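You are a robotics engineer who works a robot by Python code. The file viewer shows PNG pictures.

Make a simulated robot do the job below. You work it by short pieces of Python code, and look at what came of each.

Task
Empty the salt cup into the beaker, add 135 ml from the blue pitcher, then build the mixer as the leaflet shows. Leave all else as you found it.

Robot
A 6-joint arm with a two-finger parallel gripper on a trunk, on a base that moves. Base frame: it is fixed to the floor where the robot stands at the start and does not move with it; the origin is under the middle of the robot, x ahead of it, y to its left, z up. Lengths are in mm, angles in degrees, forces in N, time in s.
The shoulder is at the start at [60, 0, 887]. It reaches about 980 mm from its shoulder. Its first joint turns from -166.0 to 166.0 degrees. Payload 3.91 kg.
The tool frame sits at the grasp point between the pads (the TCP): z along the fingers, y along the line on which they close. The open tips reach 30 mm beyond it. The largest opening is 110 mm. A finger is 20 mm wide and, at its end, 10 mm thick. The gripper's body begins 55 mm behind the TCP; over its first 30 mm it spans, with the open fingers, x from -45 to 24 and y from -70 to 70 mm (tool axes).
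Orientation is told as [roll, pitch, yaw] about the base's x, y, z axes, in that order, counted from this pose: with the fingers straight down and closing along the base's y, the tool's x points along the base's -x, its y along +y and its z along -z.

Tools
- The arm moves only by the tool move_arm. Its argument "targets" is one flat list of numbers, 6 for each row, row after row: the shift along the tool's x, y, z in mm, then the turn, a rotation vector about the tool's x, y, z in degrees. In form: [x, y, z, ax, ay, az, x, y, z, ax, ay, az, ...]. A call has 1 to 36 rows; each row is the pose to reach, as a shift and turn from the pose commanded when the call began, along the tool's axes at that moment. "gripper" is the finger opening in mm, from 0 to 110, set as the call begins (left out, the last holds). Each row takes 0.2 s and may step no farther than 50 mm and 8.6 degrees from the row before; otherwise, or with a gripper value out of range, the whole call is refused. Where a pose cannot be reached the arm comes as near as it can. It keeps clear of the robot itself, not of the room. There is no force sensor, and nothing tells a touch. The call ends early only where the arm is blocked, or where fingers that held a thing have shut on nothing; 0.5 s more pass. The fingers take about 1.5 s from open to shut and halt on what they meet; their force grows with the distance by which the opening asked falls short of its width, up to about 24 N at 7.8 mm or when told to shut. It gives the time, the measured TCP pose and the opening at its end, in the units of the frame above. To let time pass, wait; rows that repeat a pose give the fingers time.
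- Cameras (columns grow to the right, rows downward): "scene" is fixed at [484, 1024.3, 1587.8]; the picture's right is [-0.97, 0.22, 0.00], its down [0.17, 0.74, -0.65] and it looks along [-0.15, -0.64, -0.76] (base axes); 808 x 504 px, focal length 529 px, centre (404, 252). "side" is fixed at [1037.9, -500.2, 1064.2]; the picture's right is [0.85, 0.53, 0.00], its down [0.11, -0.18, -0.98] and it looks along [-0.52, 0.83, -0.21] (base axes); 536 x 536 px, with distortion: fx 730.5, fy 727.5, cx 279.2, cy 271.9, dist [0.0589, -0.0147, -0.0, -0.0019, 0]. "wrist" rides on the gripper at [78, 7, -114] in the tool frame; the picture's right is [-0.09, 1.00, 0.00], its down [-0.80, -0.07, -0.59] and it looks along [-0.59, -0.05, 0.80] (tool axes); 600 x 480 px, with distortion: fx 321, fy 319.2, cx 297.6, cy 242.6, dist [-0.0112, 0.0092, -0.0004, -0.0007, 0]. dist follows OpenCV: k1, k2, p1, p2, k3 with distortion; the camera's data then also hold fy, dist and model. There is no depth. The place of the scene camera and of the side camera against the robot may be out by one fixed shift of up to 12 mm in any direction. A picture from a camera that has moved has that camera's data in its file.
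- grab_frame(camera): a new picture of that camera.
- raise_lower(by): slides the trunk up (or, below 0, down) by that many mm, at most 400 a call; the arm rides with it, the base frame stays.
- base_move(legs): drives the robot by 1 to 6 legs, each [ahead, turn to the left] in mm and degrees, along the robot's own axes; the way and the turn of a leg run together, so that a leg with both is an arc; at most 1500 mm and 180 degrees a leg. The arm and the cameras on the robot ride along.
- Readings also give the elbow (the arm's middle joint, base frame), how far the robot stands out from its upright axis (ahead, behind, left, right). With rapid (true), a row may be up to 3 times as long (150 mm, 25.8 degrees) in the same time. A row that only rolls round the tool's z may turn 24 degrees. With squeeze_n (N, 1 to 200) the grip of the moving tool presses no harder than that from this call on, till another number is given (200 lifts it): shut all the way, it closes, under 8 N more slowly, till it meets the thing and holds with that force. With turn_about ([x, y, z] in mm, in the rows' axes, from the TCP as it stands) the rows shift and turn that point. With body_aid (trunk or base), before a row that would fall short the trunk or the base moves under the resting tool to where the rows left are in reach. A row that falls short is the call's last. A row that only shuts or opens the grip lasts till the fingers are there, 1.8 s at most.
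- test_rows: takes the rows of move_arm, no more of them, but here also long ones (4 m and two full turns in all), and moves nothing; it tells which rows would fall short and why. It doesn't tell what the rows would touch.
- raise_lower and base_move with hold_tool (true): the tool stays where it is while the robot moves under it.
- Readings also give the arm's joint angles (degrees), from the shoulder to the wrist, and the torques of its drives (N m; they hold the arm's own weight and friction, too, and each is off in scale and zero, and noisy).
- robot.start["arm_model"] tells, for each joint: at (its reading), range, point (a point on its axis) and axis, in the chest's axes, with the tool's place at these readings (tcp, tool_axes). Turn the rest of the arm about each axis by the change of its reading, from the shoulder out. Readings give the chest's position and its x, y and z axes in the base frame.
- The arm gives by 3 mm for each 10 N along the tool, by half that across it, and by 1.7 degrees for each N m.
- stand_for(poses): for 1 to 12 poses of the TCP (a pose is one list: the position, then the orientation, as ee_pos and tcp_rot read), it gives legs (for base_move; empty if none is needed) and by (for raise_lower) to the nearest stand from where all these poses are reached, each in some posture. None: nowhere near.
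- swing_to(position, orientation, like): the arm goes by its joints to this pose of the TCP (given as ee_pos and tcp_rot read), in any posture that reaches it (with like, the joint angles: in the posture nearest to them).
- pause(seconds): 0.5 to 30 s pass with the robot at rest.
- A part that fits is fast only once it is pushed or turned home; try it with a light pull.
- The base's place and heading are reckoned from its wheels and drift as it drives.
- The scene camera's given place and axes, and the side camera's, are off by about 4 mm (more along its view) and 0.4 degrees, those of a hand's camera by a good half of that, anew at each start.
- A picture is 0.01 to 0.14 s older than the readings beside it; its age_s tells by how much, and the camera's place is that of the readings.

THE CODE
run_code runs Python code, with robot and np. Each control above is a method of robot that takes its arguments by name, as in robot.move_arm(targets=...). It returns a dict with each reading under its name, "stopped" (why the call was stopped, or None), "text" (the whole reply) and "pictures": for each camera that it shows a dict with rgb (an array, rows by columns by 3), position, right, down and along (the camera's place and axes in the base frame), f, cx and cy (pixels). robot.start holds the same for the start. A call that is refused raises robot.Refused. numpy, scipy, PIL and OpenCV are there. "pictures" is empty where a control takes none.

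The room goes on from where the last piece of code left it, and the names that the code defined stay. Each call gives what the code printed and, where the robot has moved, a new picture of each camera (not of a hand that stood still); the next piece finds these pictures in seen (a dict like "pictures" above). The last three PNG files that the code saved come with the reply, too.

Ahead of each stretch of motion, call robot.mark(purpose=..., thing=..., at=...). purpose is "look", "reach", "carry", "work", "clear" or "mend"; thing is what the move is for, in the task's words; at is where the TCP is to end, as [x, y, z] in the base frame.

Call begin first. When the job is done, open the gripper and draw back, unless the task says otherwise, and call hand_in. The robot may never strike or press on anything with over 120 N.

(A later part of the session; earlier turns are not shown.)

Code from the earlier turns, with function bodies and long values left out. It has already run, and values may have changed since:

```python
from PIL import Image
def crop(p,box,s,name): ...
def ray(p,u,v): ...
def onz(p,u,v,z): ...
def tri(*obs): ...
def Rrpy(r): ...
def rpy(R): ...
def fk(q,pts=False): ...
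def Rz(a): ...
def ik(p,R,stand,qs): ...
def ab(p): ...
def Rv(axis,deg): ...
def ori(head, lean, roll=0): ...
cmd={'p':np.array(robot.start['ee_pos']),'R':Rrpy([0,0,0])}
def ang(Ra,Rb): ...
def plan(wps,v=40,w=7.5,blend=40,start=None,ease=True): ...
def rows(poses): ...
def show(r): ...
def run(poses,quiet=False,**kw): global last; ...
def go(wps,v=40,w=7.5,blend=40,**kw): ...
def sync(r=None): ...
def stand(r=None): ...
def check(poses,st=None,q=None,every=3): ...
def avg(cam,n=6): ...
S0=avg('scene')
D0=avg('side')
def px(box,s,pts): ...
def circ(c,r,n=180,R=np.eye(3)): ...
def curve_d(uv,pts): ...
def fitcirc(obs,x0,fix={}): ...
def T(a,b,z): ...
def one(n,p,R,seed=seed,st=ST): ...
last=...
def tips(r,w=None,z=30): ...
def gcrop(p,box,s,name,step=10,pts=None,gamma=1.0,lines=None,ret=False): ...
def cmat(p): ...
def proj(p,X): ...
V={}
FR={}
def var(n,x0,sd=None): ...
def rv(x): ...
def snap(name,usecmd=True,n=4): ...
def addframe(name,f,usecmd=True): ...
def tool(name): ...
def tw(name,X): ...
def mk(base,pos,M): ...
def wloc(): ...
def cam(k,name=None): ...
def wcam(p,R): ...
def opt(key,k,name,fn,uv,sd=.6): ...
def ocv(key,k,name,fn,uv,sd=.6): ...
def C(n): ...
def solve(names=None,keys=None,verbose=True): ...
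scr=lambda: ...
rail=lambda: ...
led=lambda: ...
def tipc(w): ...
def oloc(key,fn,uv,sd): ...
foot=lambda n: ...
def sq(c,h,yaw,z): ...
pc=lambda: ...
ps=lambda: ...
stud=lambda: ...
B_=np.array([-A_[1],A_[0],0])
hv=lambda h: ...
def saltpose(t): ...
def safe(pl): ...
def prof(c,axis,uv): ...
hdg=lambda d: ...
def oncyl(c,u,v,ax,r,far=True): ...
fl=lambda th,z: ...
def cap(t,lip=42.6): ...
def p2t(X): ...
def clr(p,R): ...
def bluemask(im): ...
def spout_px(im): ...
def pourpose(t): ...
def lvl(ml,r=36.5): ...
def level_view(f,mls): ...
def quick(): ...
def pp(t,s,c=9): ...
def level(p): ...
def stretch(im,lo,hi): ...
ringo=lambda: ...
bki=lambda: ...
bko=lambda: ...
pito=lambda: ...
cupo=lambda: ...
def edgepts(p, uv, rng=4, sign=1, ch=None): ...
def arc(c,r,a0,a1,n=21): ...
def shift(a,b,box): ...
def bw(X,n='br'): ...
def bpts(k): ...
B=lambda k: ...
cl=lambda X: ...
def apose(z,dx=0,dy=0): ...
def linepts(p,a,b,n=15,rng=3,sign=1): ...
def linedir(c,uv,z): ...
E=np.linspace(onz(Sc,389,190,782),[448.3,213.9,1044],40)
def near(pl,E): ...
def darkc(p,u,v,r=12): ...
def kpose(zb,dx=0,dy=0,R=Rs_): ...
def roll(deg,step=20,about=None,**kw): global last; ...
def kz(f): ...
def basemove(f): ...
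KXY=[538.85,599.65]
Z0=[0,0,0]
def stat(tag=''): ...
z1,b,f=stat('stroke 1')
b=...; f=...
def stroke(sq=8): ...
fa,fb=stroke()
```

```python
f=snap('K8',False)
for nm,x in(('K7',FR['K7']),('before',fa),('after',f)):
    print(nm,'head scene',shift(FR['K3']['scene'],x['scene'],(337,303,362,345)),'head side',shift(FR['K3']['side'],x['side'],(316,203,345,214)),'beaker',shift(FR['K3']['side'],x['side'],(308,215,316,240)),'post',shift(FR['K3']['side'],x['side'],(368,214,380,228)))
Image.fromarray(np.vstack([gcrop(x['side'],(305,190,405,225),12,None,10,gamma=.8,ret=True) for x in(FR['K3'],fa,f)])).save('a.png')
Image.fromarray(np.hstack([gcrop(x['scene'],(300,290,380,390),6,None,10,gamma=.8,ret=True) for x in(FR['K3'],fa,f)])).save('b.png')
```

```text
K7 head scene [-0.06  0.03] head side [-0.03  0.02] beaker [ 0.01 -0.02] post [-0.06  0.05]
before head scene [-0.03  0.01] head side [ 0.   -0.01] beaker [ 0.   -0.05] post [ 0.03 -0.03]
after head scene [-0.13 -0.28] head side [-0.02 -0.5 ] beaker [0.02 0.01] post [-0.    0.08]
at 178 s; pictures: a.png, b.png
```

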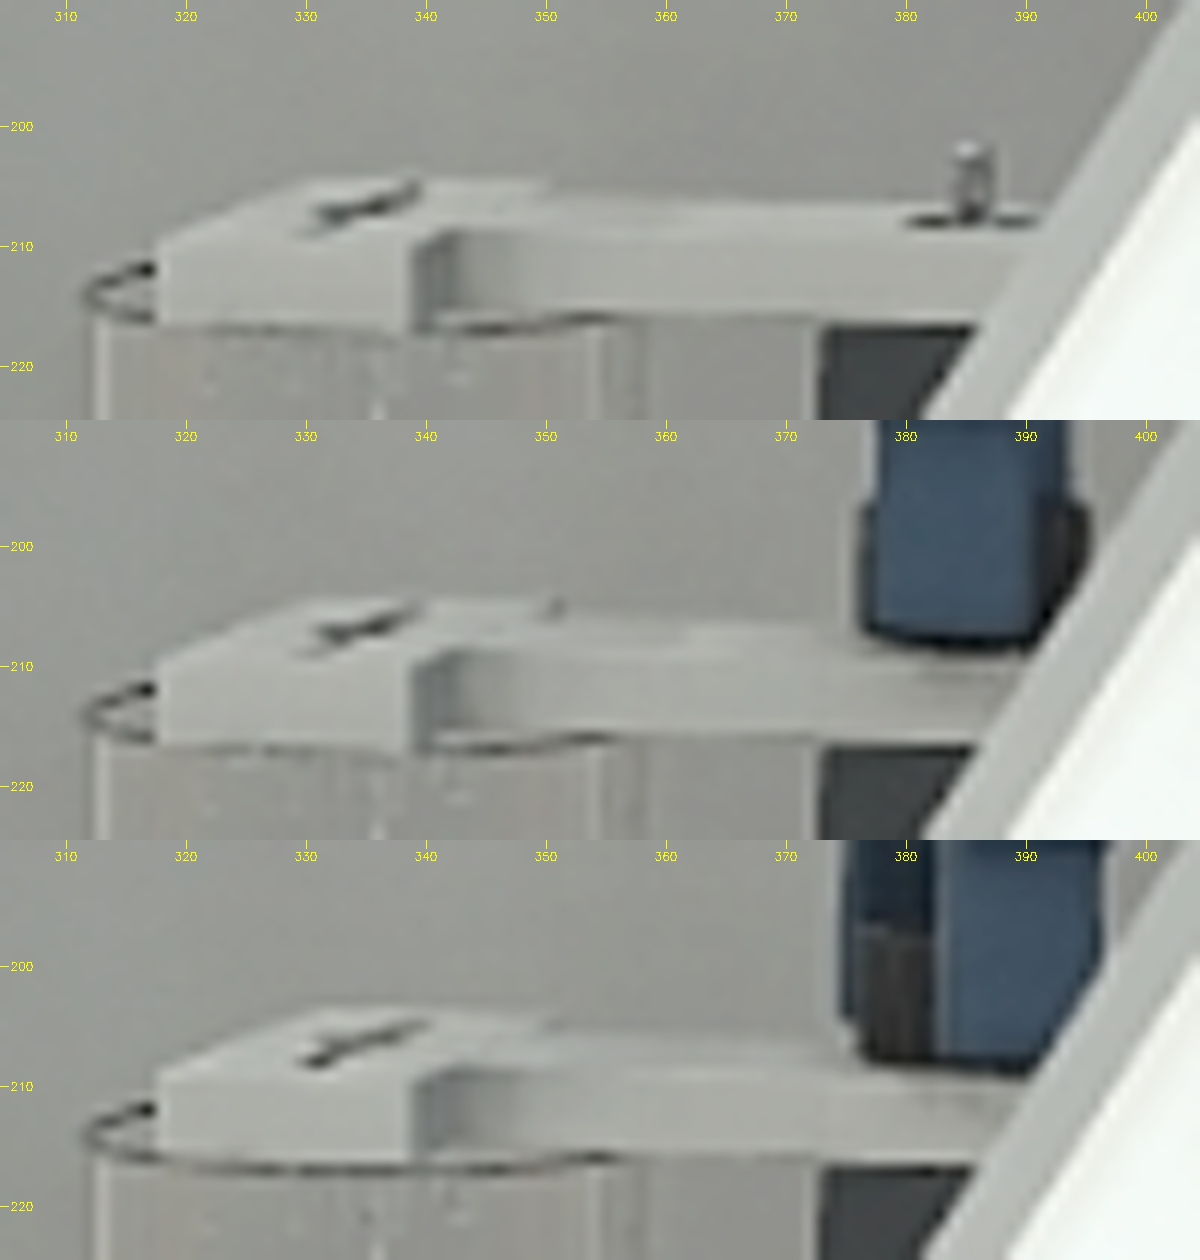

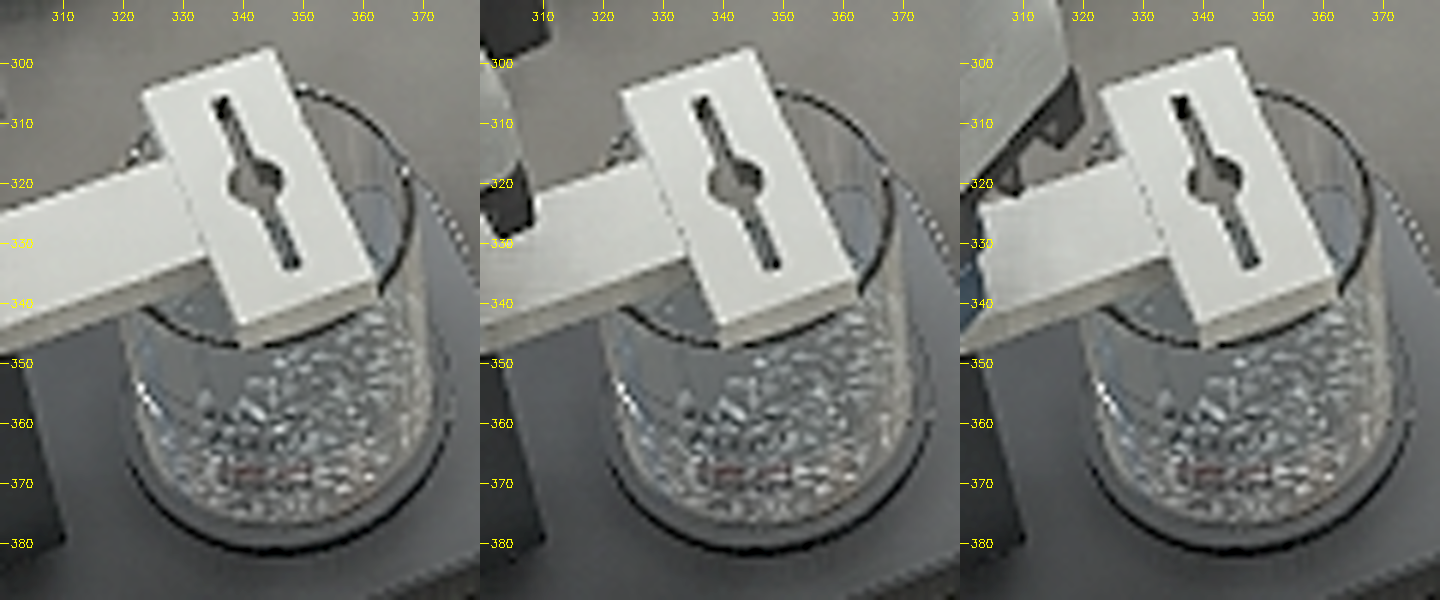

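```python
run([(np.array([*KXY,949.8]),cmd['R'])],gripper=38,quiet=True)
roll(-180,23.8,Z0)
run([(cmd['p'],cmd['R'])],gripper=0,squeeze_n=20);_,_,fa=stat('before');w0=last['width'];fs=[fa]
for i in range(10):
    r=roll(15,15,Z0);z,b,fb=stat('step %d'%i);fs.append(fb)
    if abs(r['joint torques'][6])>.25 or b>.7 or abs(r['width']-w0)>.7 or r['stopped']: break
Image.fromarray(np.hstack([gcrop(x['wrist'],(250,130,360,250),5,None,10,gamma=.6,ret=True) for x in[fs[0]]+fs[-2:]])).save('b.png')
```

```text
t 180.2 pos [539.4, 599.4, 948.4] rot [-0.1, -0.2, 46.3] w 37.8 q [-17.1, 23.5, 0.0, 85.4, 0.0, 70.7, -14.2] tq [0.25, -14.04, -0.16, -9.25, 0.02, 0.01, 0.02] stopped None | err [ 0.55 -0.25 -1.4 ] 0.3
t 181.2 pos [540.1, 598.2, 948.8] rot [-0.2, -0.3, 45.9] w 27.2 q [-17.1, 23.6, 0.0, 85.3, -0.1, 70.7, -13.7] tq [-1.2, -14.48, -0.18, -8.1, 0.71, 0.29, 0.04] stopped None | err [ 1.25 -1.45 -1.  ] 0.41
before z 914.52 base [-0.27 -0.18] [-0.02 -0.02] ribs [4.34 0.52]
t 181.8 pos [540.1, 598.3, 948.8] rot [-0.3, -0.3, 31.1] w 27.1 q [-17.1, 23.6, 0.0, 85.3, -0.2, 70.8, 1.1] tq [-0.96, -15.11, 0.25, -9.51, 0.53, 0.24, 0.09] stopped None | err [ 1.25 -1.35 -1.  ] 0.42
step 0 z 914.50 base [-0.25 -0.16] [-0.03 -0.01] ribs [4.35 0.44]
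t 182.5 pos [540.1, 598.4, 948.7] rot [-0.1, -0.3, 15.8] w 27.1 q [-17.1, 23.7, 0.0, 85.2, -0.2, 70.9, 16.5] tq [-0.71, -14.89, -0.03, -9.92, 0.97, 0.52, 0.01] stopped None | err [ 1.25 -1.25 -1.1 ] 0.44
step 1 z 914.44 base [-0.25 -0.13] [-0.   -0.01] ribs [4.4  0.39]
t 183.1 pos [540.1, 598.4, 948.7] rot [-0.1, -0.2, 0.8] w 27.1 q [-17.1, 23.7, 0.0, 85.2, -0.3, 71.0, 31.4] tq [-0.5, -15.19, -0.1, -9.76, 0.82, 0.45, 0.01] stopped None | err [ 1.25 -1.25 -1.1 ] 0.37
step 2 z 914.40 base [-0.24 -0.15] [-0.02  0.02] ribs [4.35 0.48]
t 183.6 pos [540.1, 598.5, 948.6] rot [-0.2, -0.2, -14.0] w 27.1 q [-17.1, 23.8, 0.0, 85.1, -0.3, 71.1, 46.3] tq [-0.76, -15.31, -0.11, -9.75, 0.75, 0.31, 0.04] stopped None | err [ 1.25 -1.15 -1.2 ] 0.3
step 3 z 914.31 base [-0.23 -0.15] [-0.01 -0.01] ribs [4.25 0.29]
t 184.2 pos [540.2, 598.5, 948.6] rot [-0.2, -0.1, -28.9] w 27.1 q [-17.2, 23.8, 0.0, 85.1, -0.3, 71.1, 61.2] tq [-0.83, -15.06, -0.36, -9.67, 0.78, 0.23, 0.05] stopped None | err [ 1.35 -1.15 -1.2 ] 0.22
step 4 z 914.27 base [-0.24 -0.13] [-0.03  0.02] ribs [3.35 0.43]
t 184.8 pos [540.2, 598.6, 948.6] rot [0.0, -0.3, -44.0] w 27.1 q [-17.1, 23.9, 0.0, 85.0, -0.3, 71.2, 76.1] tq [-0.81, -14.44, 0.29, -9.02, 0.81, 0.24, 0.08] stopped None | err [ 1.35 -1.05 -1.2 ] 0.32
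step 5 z 914.27 base [-0.2  -0.13] [-0.03  0.01] ribs [-3.52 -1.72]
t 185.4 pos [540.2, 598.6, 948.5] rot [0.0, -0.1, -59.1] w 27.1 q [-17.1, 23.9, 0.0, 84.9, -0.2, 71.3, 91.3] tq [-0.97, -14.2, -0.18, -9.11, 0.73, 0.24, 0.07] stopped None | err [ 1.35 -1.05 -1.3 ] 0.22
step 6 z 914.23 base [-0.21 -0.11] [-0.04 -0.  ] ribs [-4.12 -1.79]
t 186.0 pos [540.3, 598.6, 948.5] rot [-0.2, -0.3, -73.8] w 27.1 q [-17.1, 23.9, 0.0, 84.9, -0.2, 71.3, 106.0] tq [-1.08, -14.14, -0.01, -9.33, 0.67, 0.41, 0.1] stopped None | err [ 1.45 -1.05 -1.3 ] 0.37
step 7 z 914.21 base [-0.17 -0.13] [-0.02 -0.01] ribs [ 4.75 -1.12]
t 186.6 pos [540.4, 598.6, 948.4] rot [-0.1, -0.2, -88.4] w 27.1 q [-17.1, 23.9, 0.0, 84.9, -0.2, 71.4, 120.6] tq [-0.73, -15.1, 0.09, -9.96, 1.15, 0.37, 0.2] stopped None | err [ 1.55 -1.05 -1.4 ] 0.55
step 8 z 914.21 base [-0.23 -0.13] [-0.02 -0.02] ribs [10.62 -3.35]
t 187.3 pos [539.9, 600.4, 948.4] rot [0.0, -0.1, -103.1] w 27.2 q [-17.1, 23.9, 0.0, 84.9, -0.1, 71.3, 135.3] tq [0.17, -16.11, 0.12, -8.73, 0.59, 0.47, 0.4] stopped None | err [ 1.05  0.75 -1.4 ] 0.81
step 9 z 914.08 base [-0.28 -0.14] [-0.01  0.  ] ribs [ 4.88 -1.31]
at 187 s; pictures: scene, wrist, side, b.png
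```

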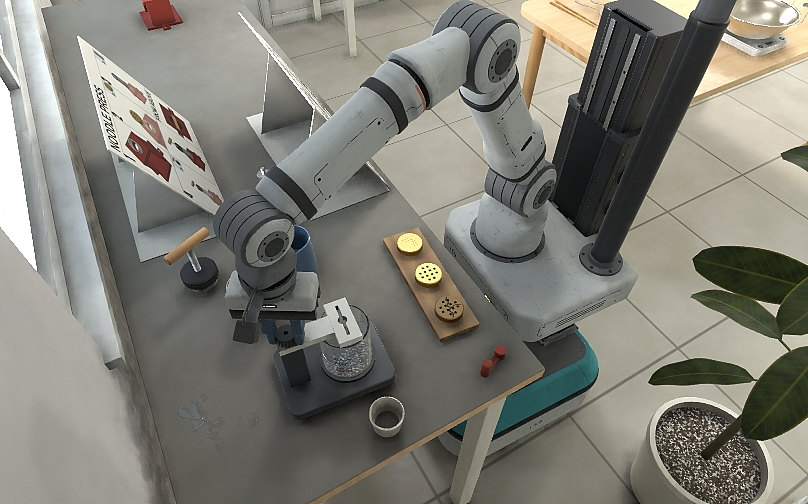

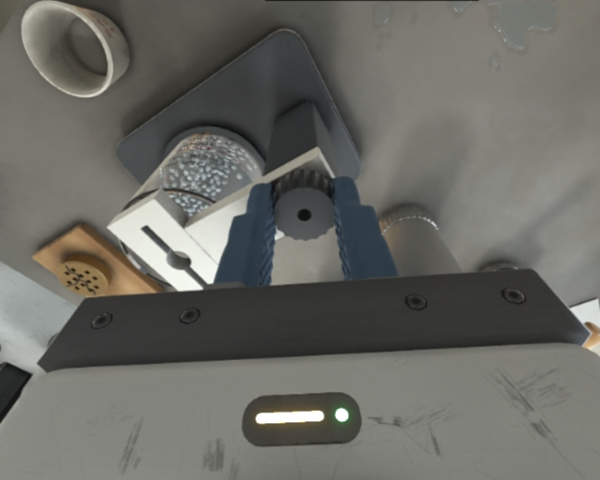

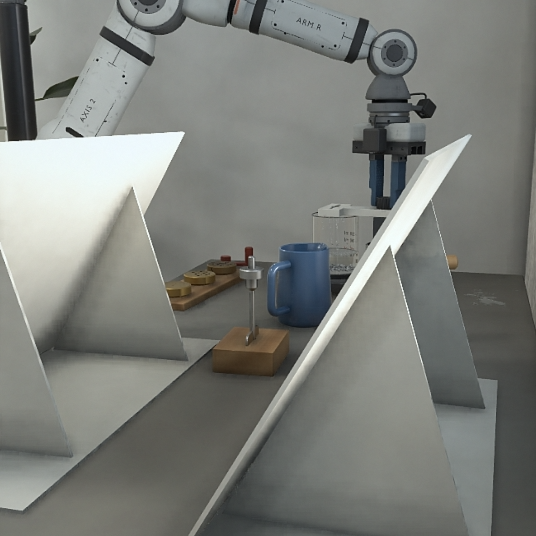

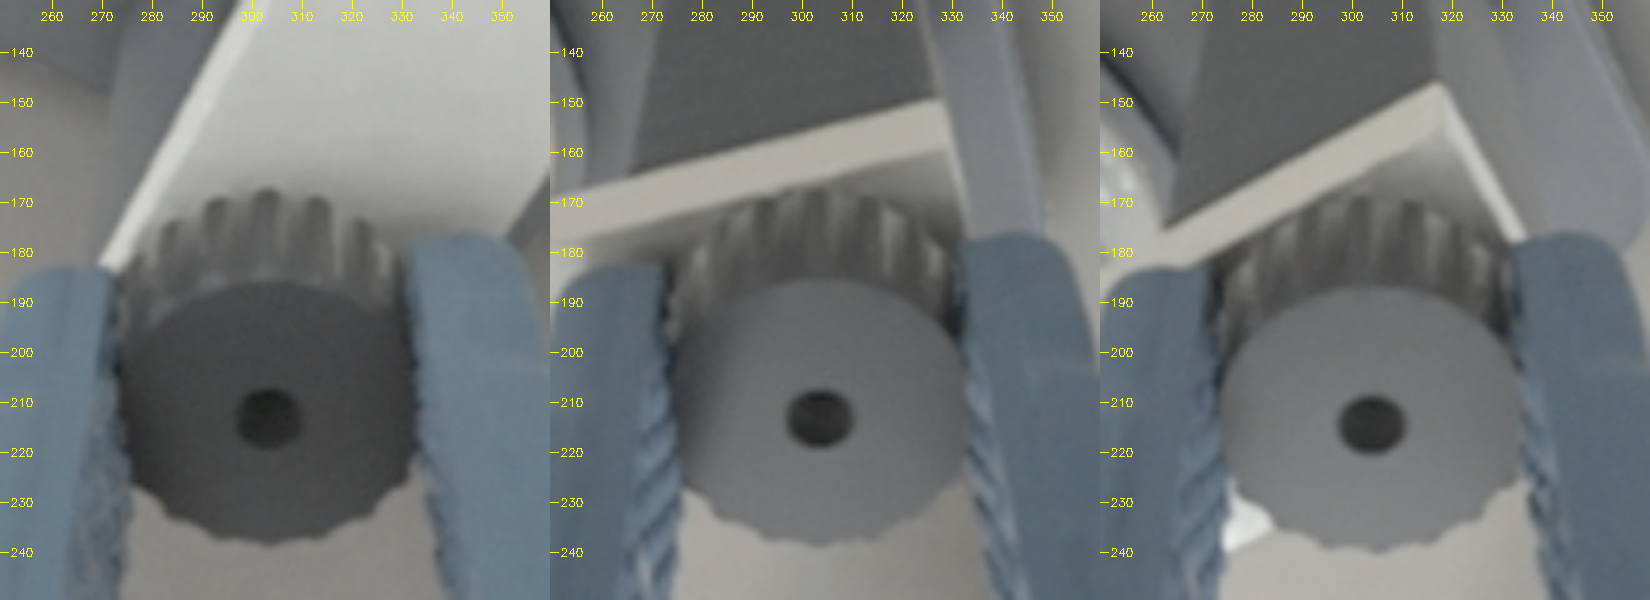

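```python
r=roll(7,7,Z0);stat('nip')
r=run([(cmd['p']+[0,0,1.5],cmd['R']@Rz(-1))]);stat('pull')
gcrop(S0,(240,158,300,238),13,'a.png',10,gamma=.8)
gcrop(D0,(225,248,285,355),10,'b.png',10,gamma=.8)
gcrop(FR['P4']['wrist'],(20,220,100,340),8,'c.png',10,gamma=.7)
```

```text
t 187.9 pos [539.8, 599.9, 948.6] rot [0.3, 0.0, -110.2] w 28.2 q [-17.1, 23.7, 0.0, 85.1, -0.2, 70.9, 142.6] tq [-0.18, -15.27, 0.0, -8.88, 0.65, 0.47, 0.32] stopped None | err [ 0.95  0.25 -1.2 ] 0.76
nip z 914.23 base [-0.26 -0.12] [-0.02  0.01] ribs [1.04 0.04]
t 188.3 pos [539.8, 599.9, 948.6] rot [0.2, 0.1, -110.2] w 28.5 q [-17.1, 23.7, 0.0, 85.2, -0.2, 70.9, 142.5] tq [-0.07, -16.28, 0.42, -9.5, -0.14, 0.57, 0.03] stopped None | err [ 0.95  0.25 -2.7 ] 0.37
pull z 914.25 base [-0.22 -0.16] [-0.03 -0.02] ribs [0.73 0.04]
at 188 s; pictures: scene, wrist, side, a.png, b.png, c.png
```

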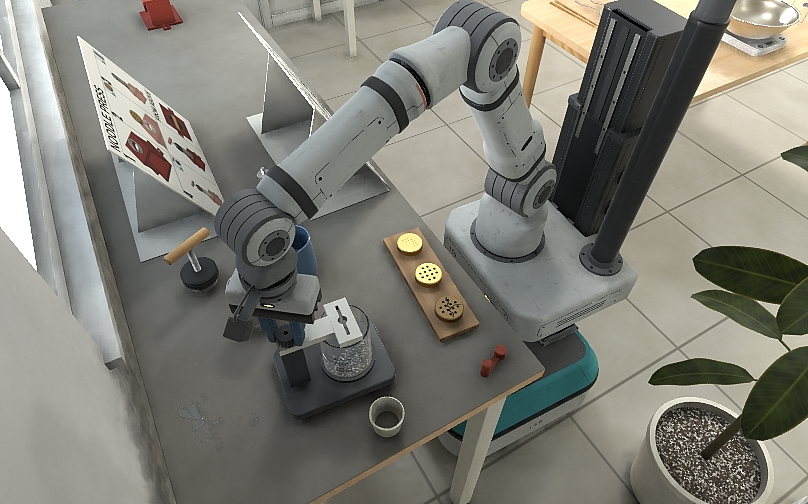

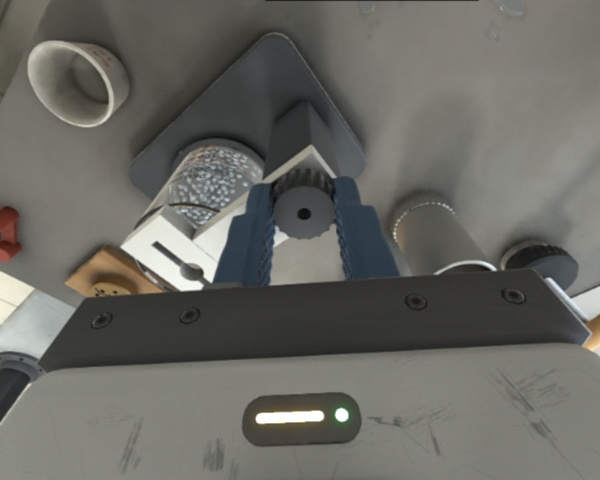

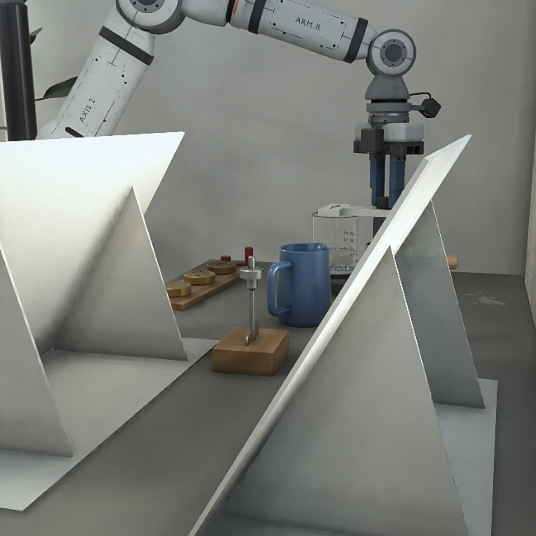

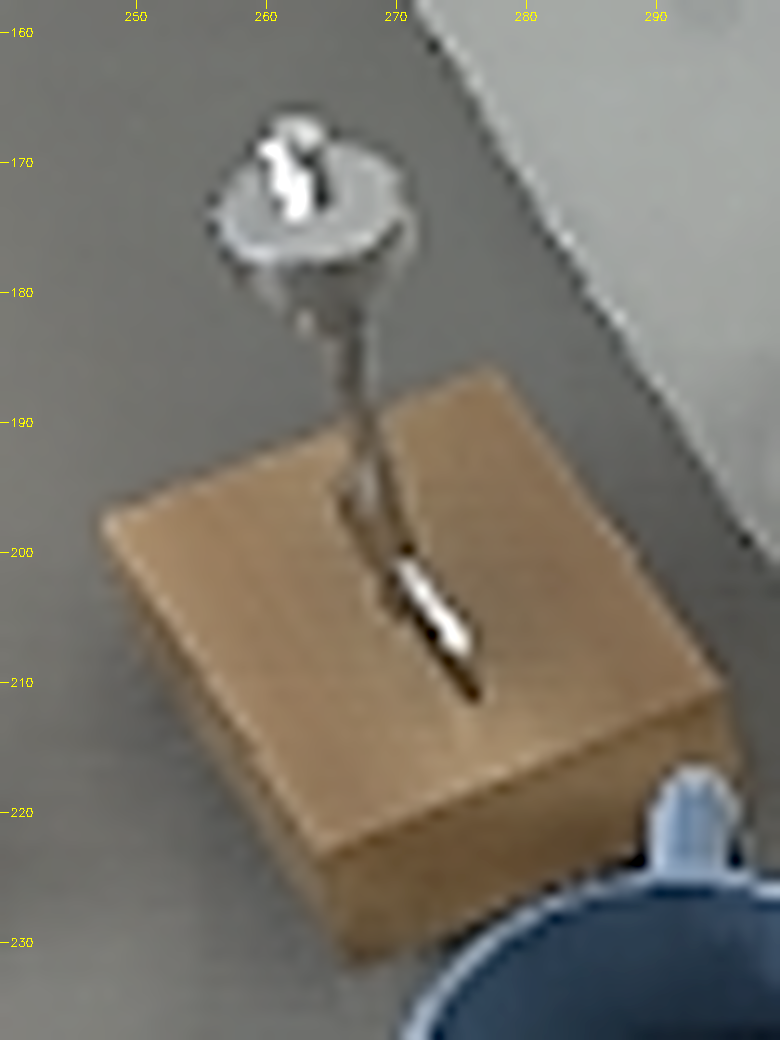

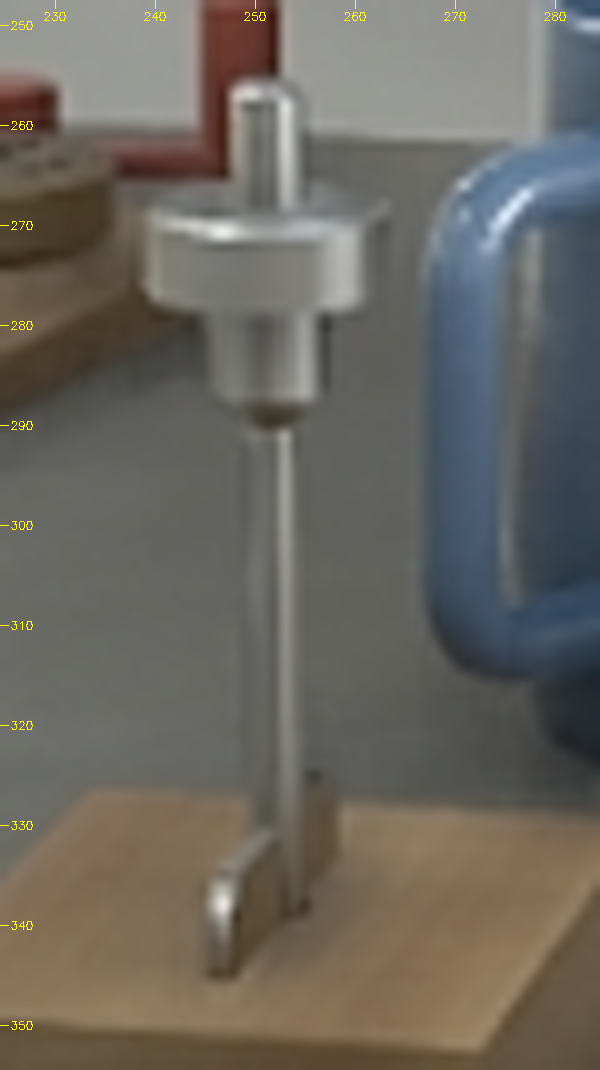

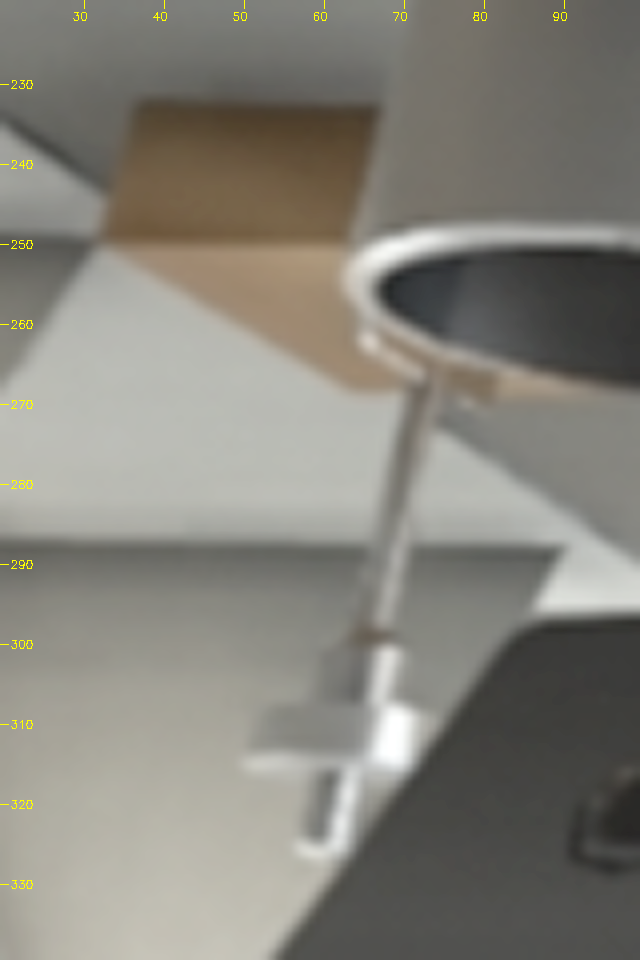

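```python
Sc=cam('s');Dc=cam('d')
print(prof(Dc,V['pad'],px((225,248),10,[(231,88),(302,90),(144,211),(390,217),(146,291),(390,297),(208,330),(330,335),(213,400),(330,402),(245,600),(298,600)])))
b1=tri((Sc,*px((240,158),13,[(476,700)])[0]),(Dc,*px((225,248),10,[(326,862)])[0]));b2=onz(Dc,*px((225,248),10,[(221,977)])[0],806.7);print(b1,b2,hdg(b1[0]-b2),np.linalg.norm(b1[0]-b2))
blk=np.array([onz(Sc,u,v,806.7) for u,v in px((240,158),13,[(101,518),(495,365),(725,688),(318,855)])]);print(blk,blk.mean(0),hdg(blk[3]-blk[0]),hdg(blk[2]-blk[1]))
DH=107.5;Rd=ori(DH-180,0,0);DG=np.array([*V['pad'][:2],911.5])
robot.mark(purpose='clear',thing='black knob',at=[*KXY,995])
run([(np.array([*KXY,950.]),cmd['R'])],gripper=46,squeeze_n=200)
pl=plan([([*KXY,995],cmd['R']),(DG+[-2,40,80],Rd),(DG+[0,0,45],Rd)],v=40,blend=22)
def armclr(pl,E):
    q=np.array(last['joint angles']);st=stand();out=[]
    for p,R in pl:
        q,_=ik(p,R,st,q);J=np.array(fk(q,True)[2])@Rz(st[2]).T+[st[0],st[1],st[3]]
        X=np.r_[np.linspace(J[4],J[5],15),np.linspace(J[5],p-60*R[:,2],8)];out.append(int(np.linalg.norm(X[:,None]-E,axis=2).min()))
    return out
E2=np.r_[E,[E[-1]-k*B_ for k in range(0,420,10)]];print(armclr(pl+[(DG,Rd)],E2));safe(pl)
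robot.mark(purpose='reach',thing='paddle',at=DG.tolist())
run(pl);f=snap('D0');Wc=cam('w','D0')
gcrop(Wc,(230,40,380,230),6,'a.png',10,gamma=.8,lines=[proj(Wc,circ([*V['pad'][:2],890],14))])
```

```text
[[904.96   4.07]
 [904.66   4.04]
 [890.66  14.18]
 [889.69  14.03]
 [881.22  14.07]
 [880.24  13.98]
 [876.49   7.  ]
 [875.76   7.04]
 [868.16   6.51]
 [867.79   6.98]
 [844.15   3.04]
 [844.08   3.11]]
(array([554.77, 214.17, 805.06]), [0.15419814266687626, 0.154198142667023]) [573.58 166.56 806.7 ] 111.56163708851403 51.22197489468451
[[612.28 161.07 806.7 ]
 [547.17 136.35 806.7 ]
 [515.31 220.91 806.7 ]
 [580.45 245.51 806.7 ]] [563.8  190.96 806.7 ] 110.65038888819498 110.6469950153142
t 189.0 pos [539.2, 599.5, 949.7] rot [0.2, 0.1, -109.8] w 46.2 q [-17.1, 23.6, 0.0, 85.3, -0.2, 70.9, 142.1] tq [0.32, -13.92, 0.14, -9.65, 0.05, 0.01, -0.04] stopped None | err [ 0.35 -0.15 -0.3 ] 0.24
[345, 344, 328, 309, 274, 239, 206, 174, 147, 126, 114, 106, 103, 103]
t 192.1 pos [563.7, 189.5, 956.3] rot [0.0, 0.3, -72.6] w 46.2 q [27.9, 16.8, 0.0, 94.3, 0.3, 69.0, 59.6] tq [-0.11, -13.15, 0.43, -8.94, -0.04, -0.06, 0.01] stopped None | err [ 0.31 -1.88 -0.2 ] 0.32
at 192 s; pictures: scene, wrist, side, a.png
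```

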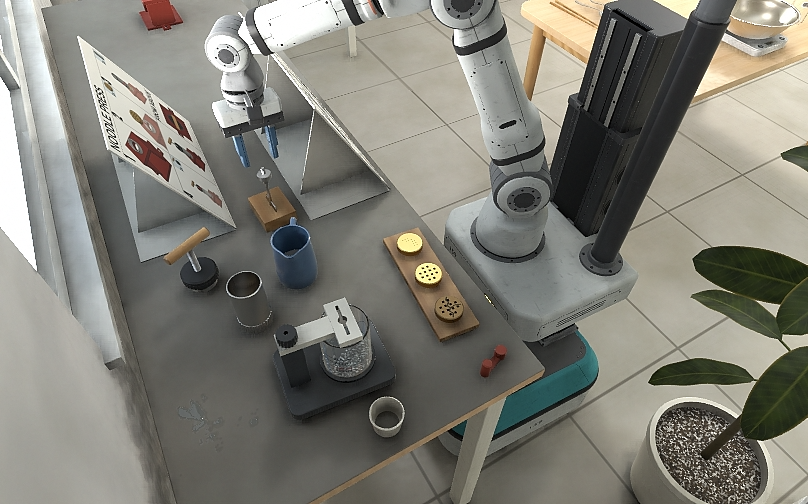

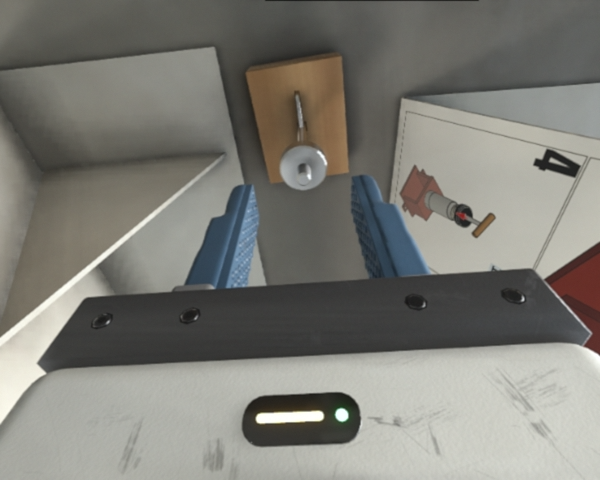

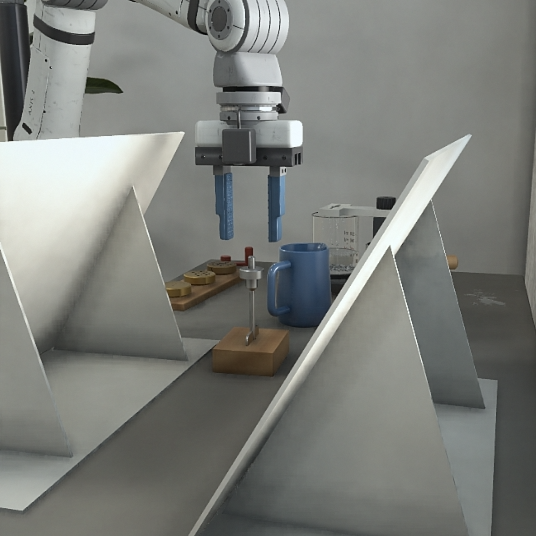

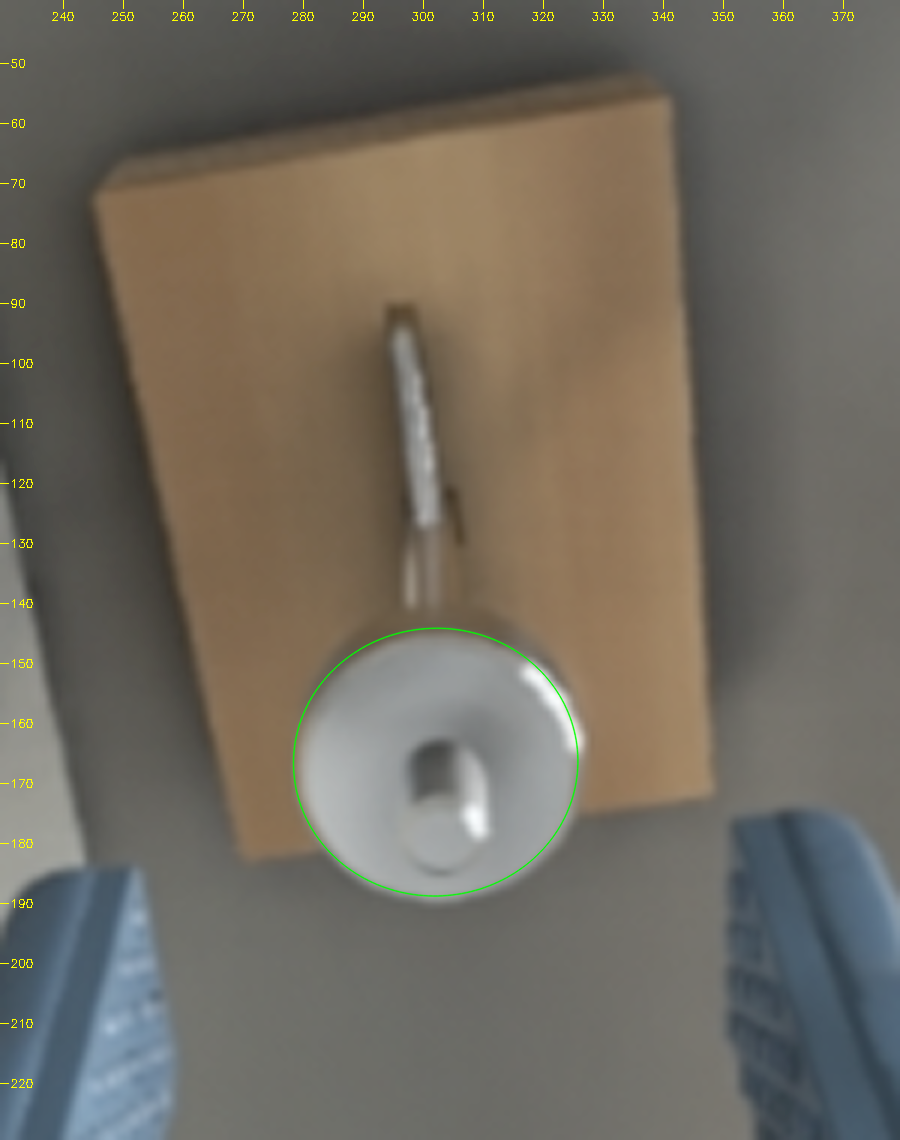

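```python
pc_=fitcirc([(Wc,px((230,40),6,[(440,902),(340,866),(295,770),(330,675),(440,632),(545,672),(584,765),(540,865)]))],[563,191,890,14],{2:890})[0];print(pc_,tool('D0')[0]-cmd['p'])
DH=110.7;Rd=ori(DH-180,0,0);DG=np.array([*(pc_[:2]-(tool('D0')[0]-cmd['p'])[:2]-[.6,0]),912.5])
run(plan([(DG+[0,0,4],Rd)],v=22)+[(DG,Rd)]);f=snap('D1')
r=run([(DG,Rd)],gripper=0);f=snap('D2')
if 25<r['width']<29.5:
    robot.mark(purpose='carry',thing='paddle',at=[456.5,582.7,947])
    run([(DG+[0,0,z],Rd) for z in(4,12,24,42,66)]);f=snap('D3')
Image.fromarray(np.hstack([gcrop(FR[k]['wrist'],(260,90,350,250),6,None,10,gamma=.8,ret=True) for k in('D1','D2','D3') if k in FR])).save('a.png')
gcrop(f['side'],(200,180,300,380),5,'b.png',10,gamma=.8)
gcrop(FR['K7']['wrist'],(400,75,550,250),6,'c.png',10)
```

```text
[563.9  190.95 890.    14.29] [ 0.27 -0.91  0.01]
t 193.3 pos [563.9, 191.2, 913.6] rot [0.0, 0.2, -69.5] w 46.2 q [27.8, 18.5, 0.0, 98.7, 0.2, 62.8, 56.7] tq [0.33, -11.97, 0.08, -9.43, 0.12, -0.05, 0.09] stopped None | err [ 0.87 -0.67  1.1 ] 0.28
t 194.3 pos [564.4, 191.3, 913.6] rot [-0.1, 0.2, -69.5] w 27.0 q [27.8, 18.6, 0.0, 98.5, 0.2, 62.9, 56.8] tq [0.16, -12.89, 0.07, -9.75, 0.08, 0.07, 0.06] stopped None | err [ 1.37 -0.57  1.1 ] 0.3
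t 195.7 pos [563.3, 194.0, 979.5] rot [0.0, 0.1, -69.5] w 27.0 q [27.6, 15.8, 0.0, 92.0, 0.2, 72.2, 56.9] tq [0.11, -12.35, -0.04, -9.71, 0.13, 0.05, 0.01] stopped None | err [0.27 2.13 1.  ] 0.22
at 196 s; pictures: scene, wrist, side, a.png, b.png, c.png
```

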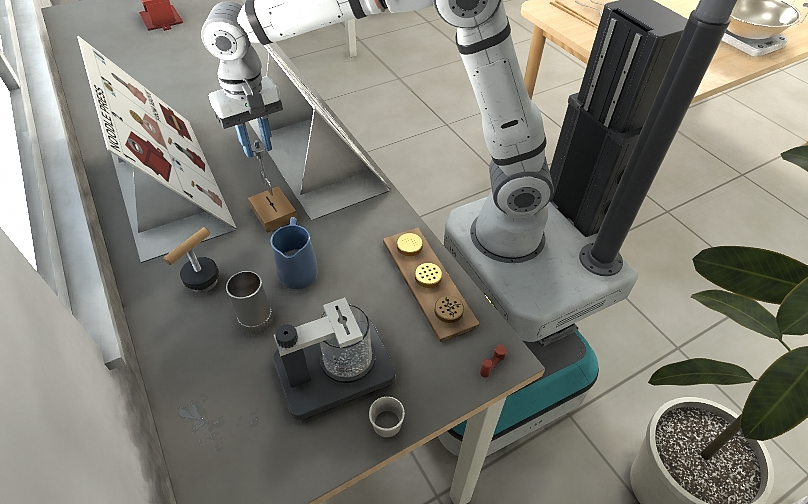

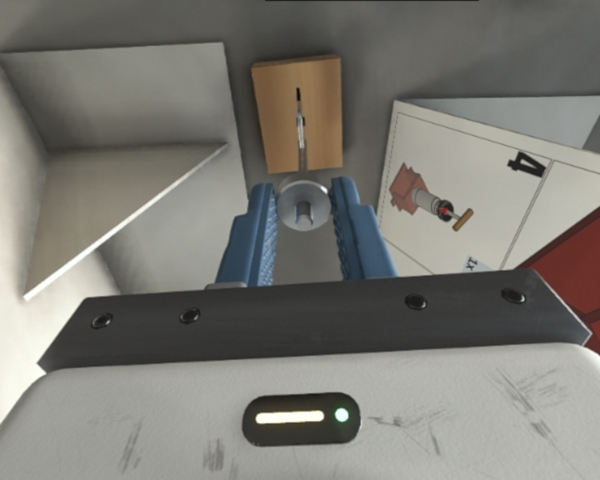

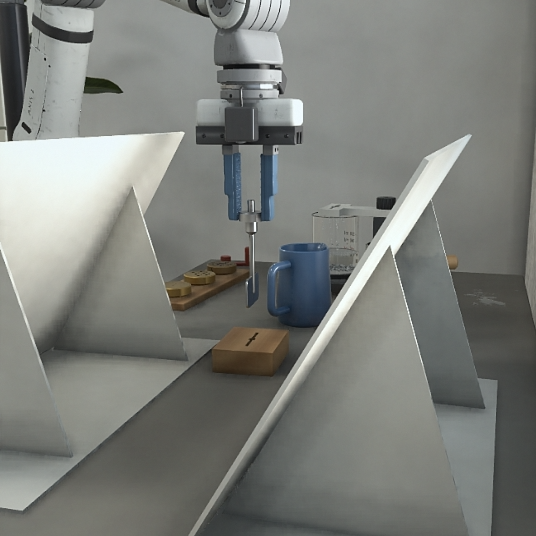

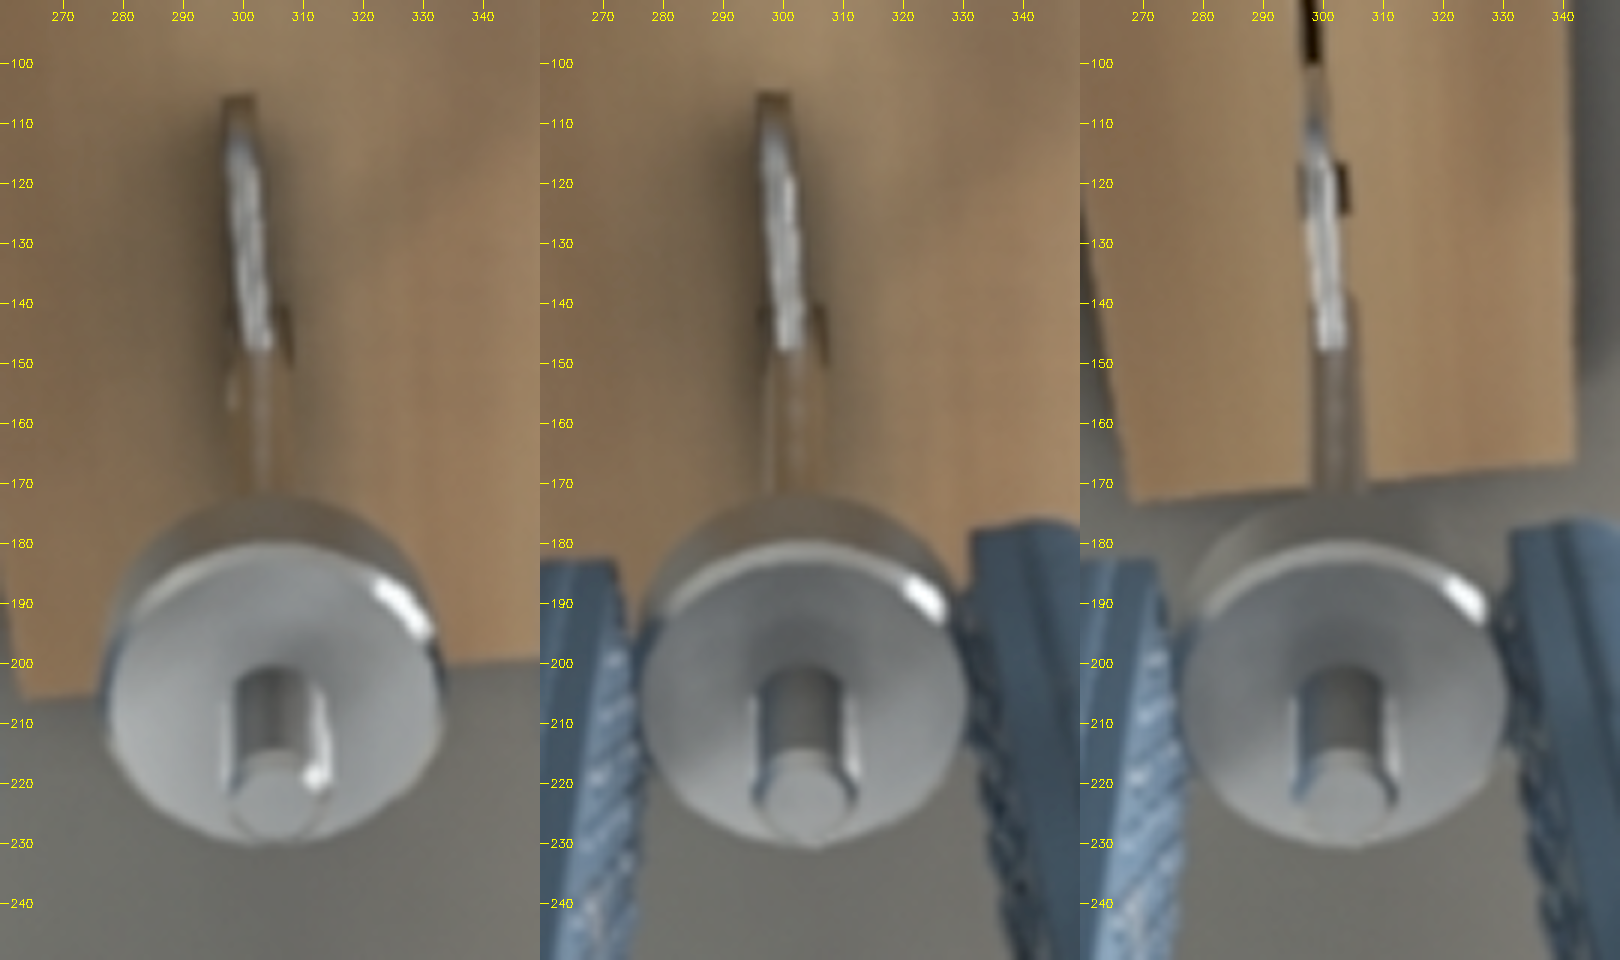

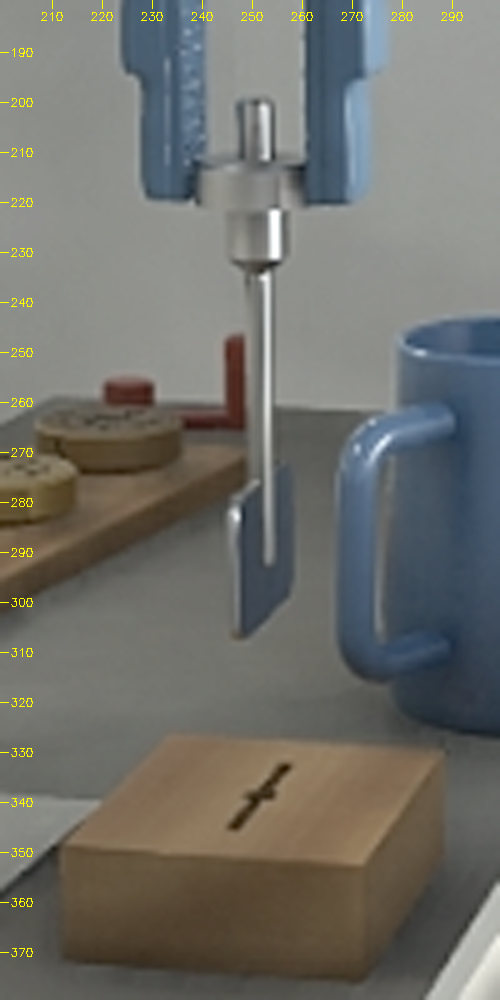

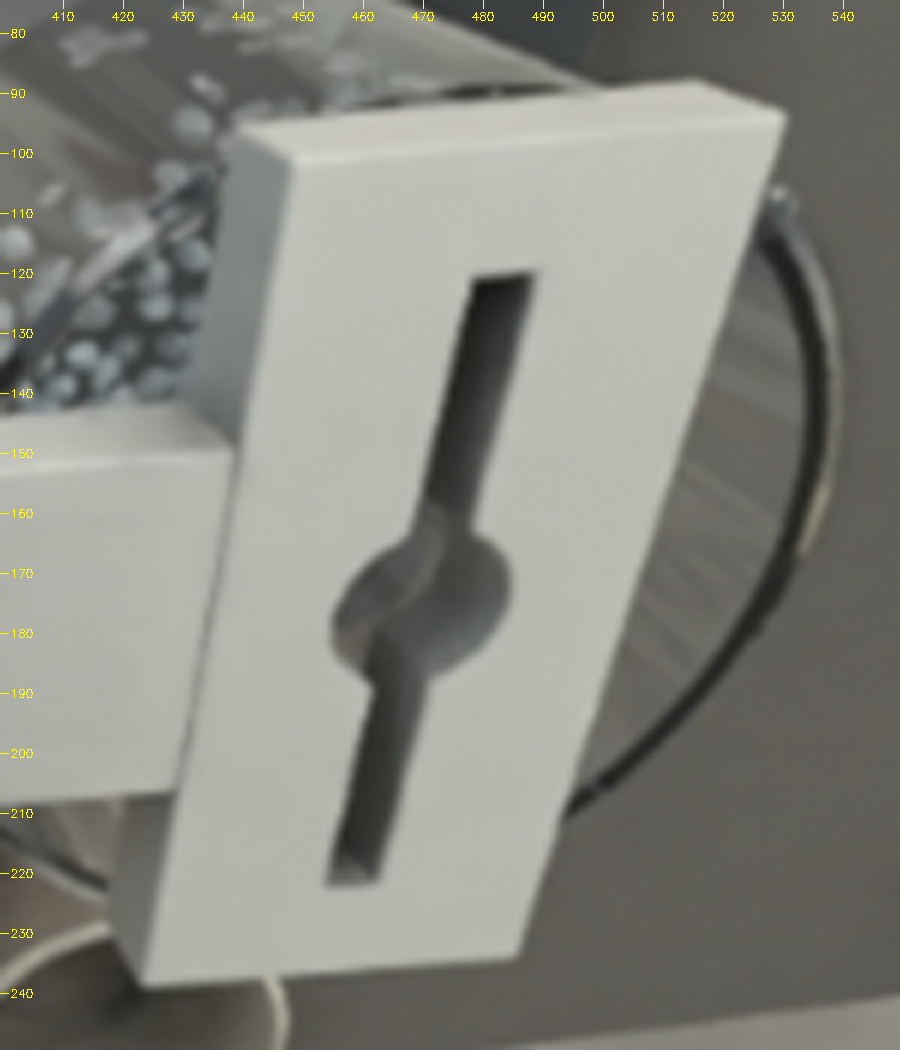

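```python
p3,R3=tool('D3');o,d=ray(Dc,*px((200,180),5,[(238,639)])[0]);ol,dl=R3.T@(o-p3),R3.T@d;cn=ol+dl*(-24-ol[0])/dl[0];print('blade corner in tool',cn)
ZB=cn[2]
print('blade top line',[onz(wloc(),u,v,97) for u,v in px((260,90),6,[(1317-1080,150),(1324-1080,250),(1331-1080,345)])],'bottom near corner',onz(wloc(),*px((260,90),6,[(1314-1080,65)])[0],ZB-1))
W7=cam('w','K7');sl=np.array([onz(W7,u,v,914.8) for u,v in px((400,75),6,[(472,276),(541,269),(380,883),(323,887)])]);print('slot',sl.mean(0),hdg(sl[:2].mean(0)-sl[2:].mean(0)),np.linalg.norm(sl[0]-sl[3]),np.linalg.norm(sl[0]-sl[1]))
SL=np.array([456.5,582.7,0]);Rsl=ori(102.1-180,0,0)
def dpose(zb,dx=0,dy=0,dyaw=0): return SL+[dx-.8,dy,zb+ZB],Rz(dyaw)@Rsl
pl=plan([(DG+[-3,22,140],Rd),(dpose(945)[0]+[10,-45,0],Rsl),dpose(938),dpose(924)],v=38,blend=25)+[dpose(920)]
safe(pl);print([round(p[2]-ZB) for p,R in pl],[round(p[1]) for p,R in pl])
run(pl);f=snap('D4');Wc=cam('w','D4')
gcrop(Wc,(255,70,345,190),9,'a.png',10)
gcrop(f['side'],(305,150,365,225),11,'b.png',10,gamma=.8)
gcrop(f['scene'],(310,275,375,355),11,'c.png',10)
```

```text
blade corner in tool [-24.    0.3 128.9]
blade top line [array([22.98,  0.32, 97.  ]), array([12.55,  0.17, 97.  ]), array([ 2.04,  0.05, 97.  ])] bottom near corner [ 24.57   0.24 127.9 ]
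slot [456.82 581.96 914.8 ] -78.12206803460994 55.80804827240399 5.1106986500947995
[867, 902, 923, 927, 929, 931, 934, 936, 938, 941, 943, 943, 936, 924, 920] [197, 208, 229, 263, 298, 333, 368, 403, 438, 473, 508, 543, 575, 583, 583]
t 199.1 pos [456.1, 583.4, 1049.5] rot [0.3, 0.0, -78.0] w 27.0 q [-20.6, 10.2, 0.0, 88.8, -0.1, 80.7, 113.6] tq [0.53, -11.16, -0.04, -10.05, 0.19, 0.02, -0.02] stopped None | err [0.4 0.7 0.6] 0.32
at 199 s; pictures: scene, wrist, side, a.png, b.png, c.png
```

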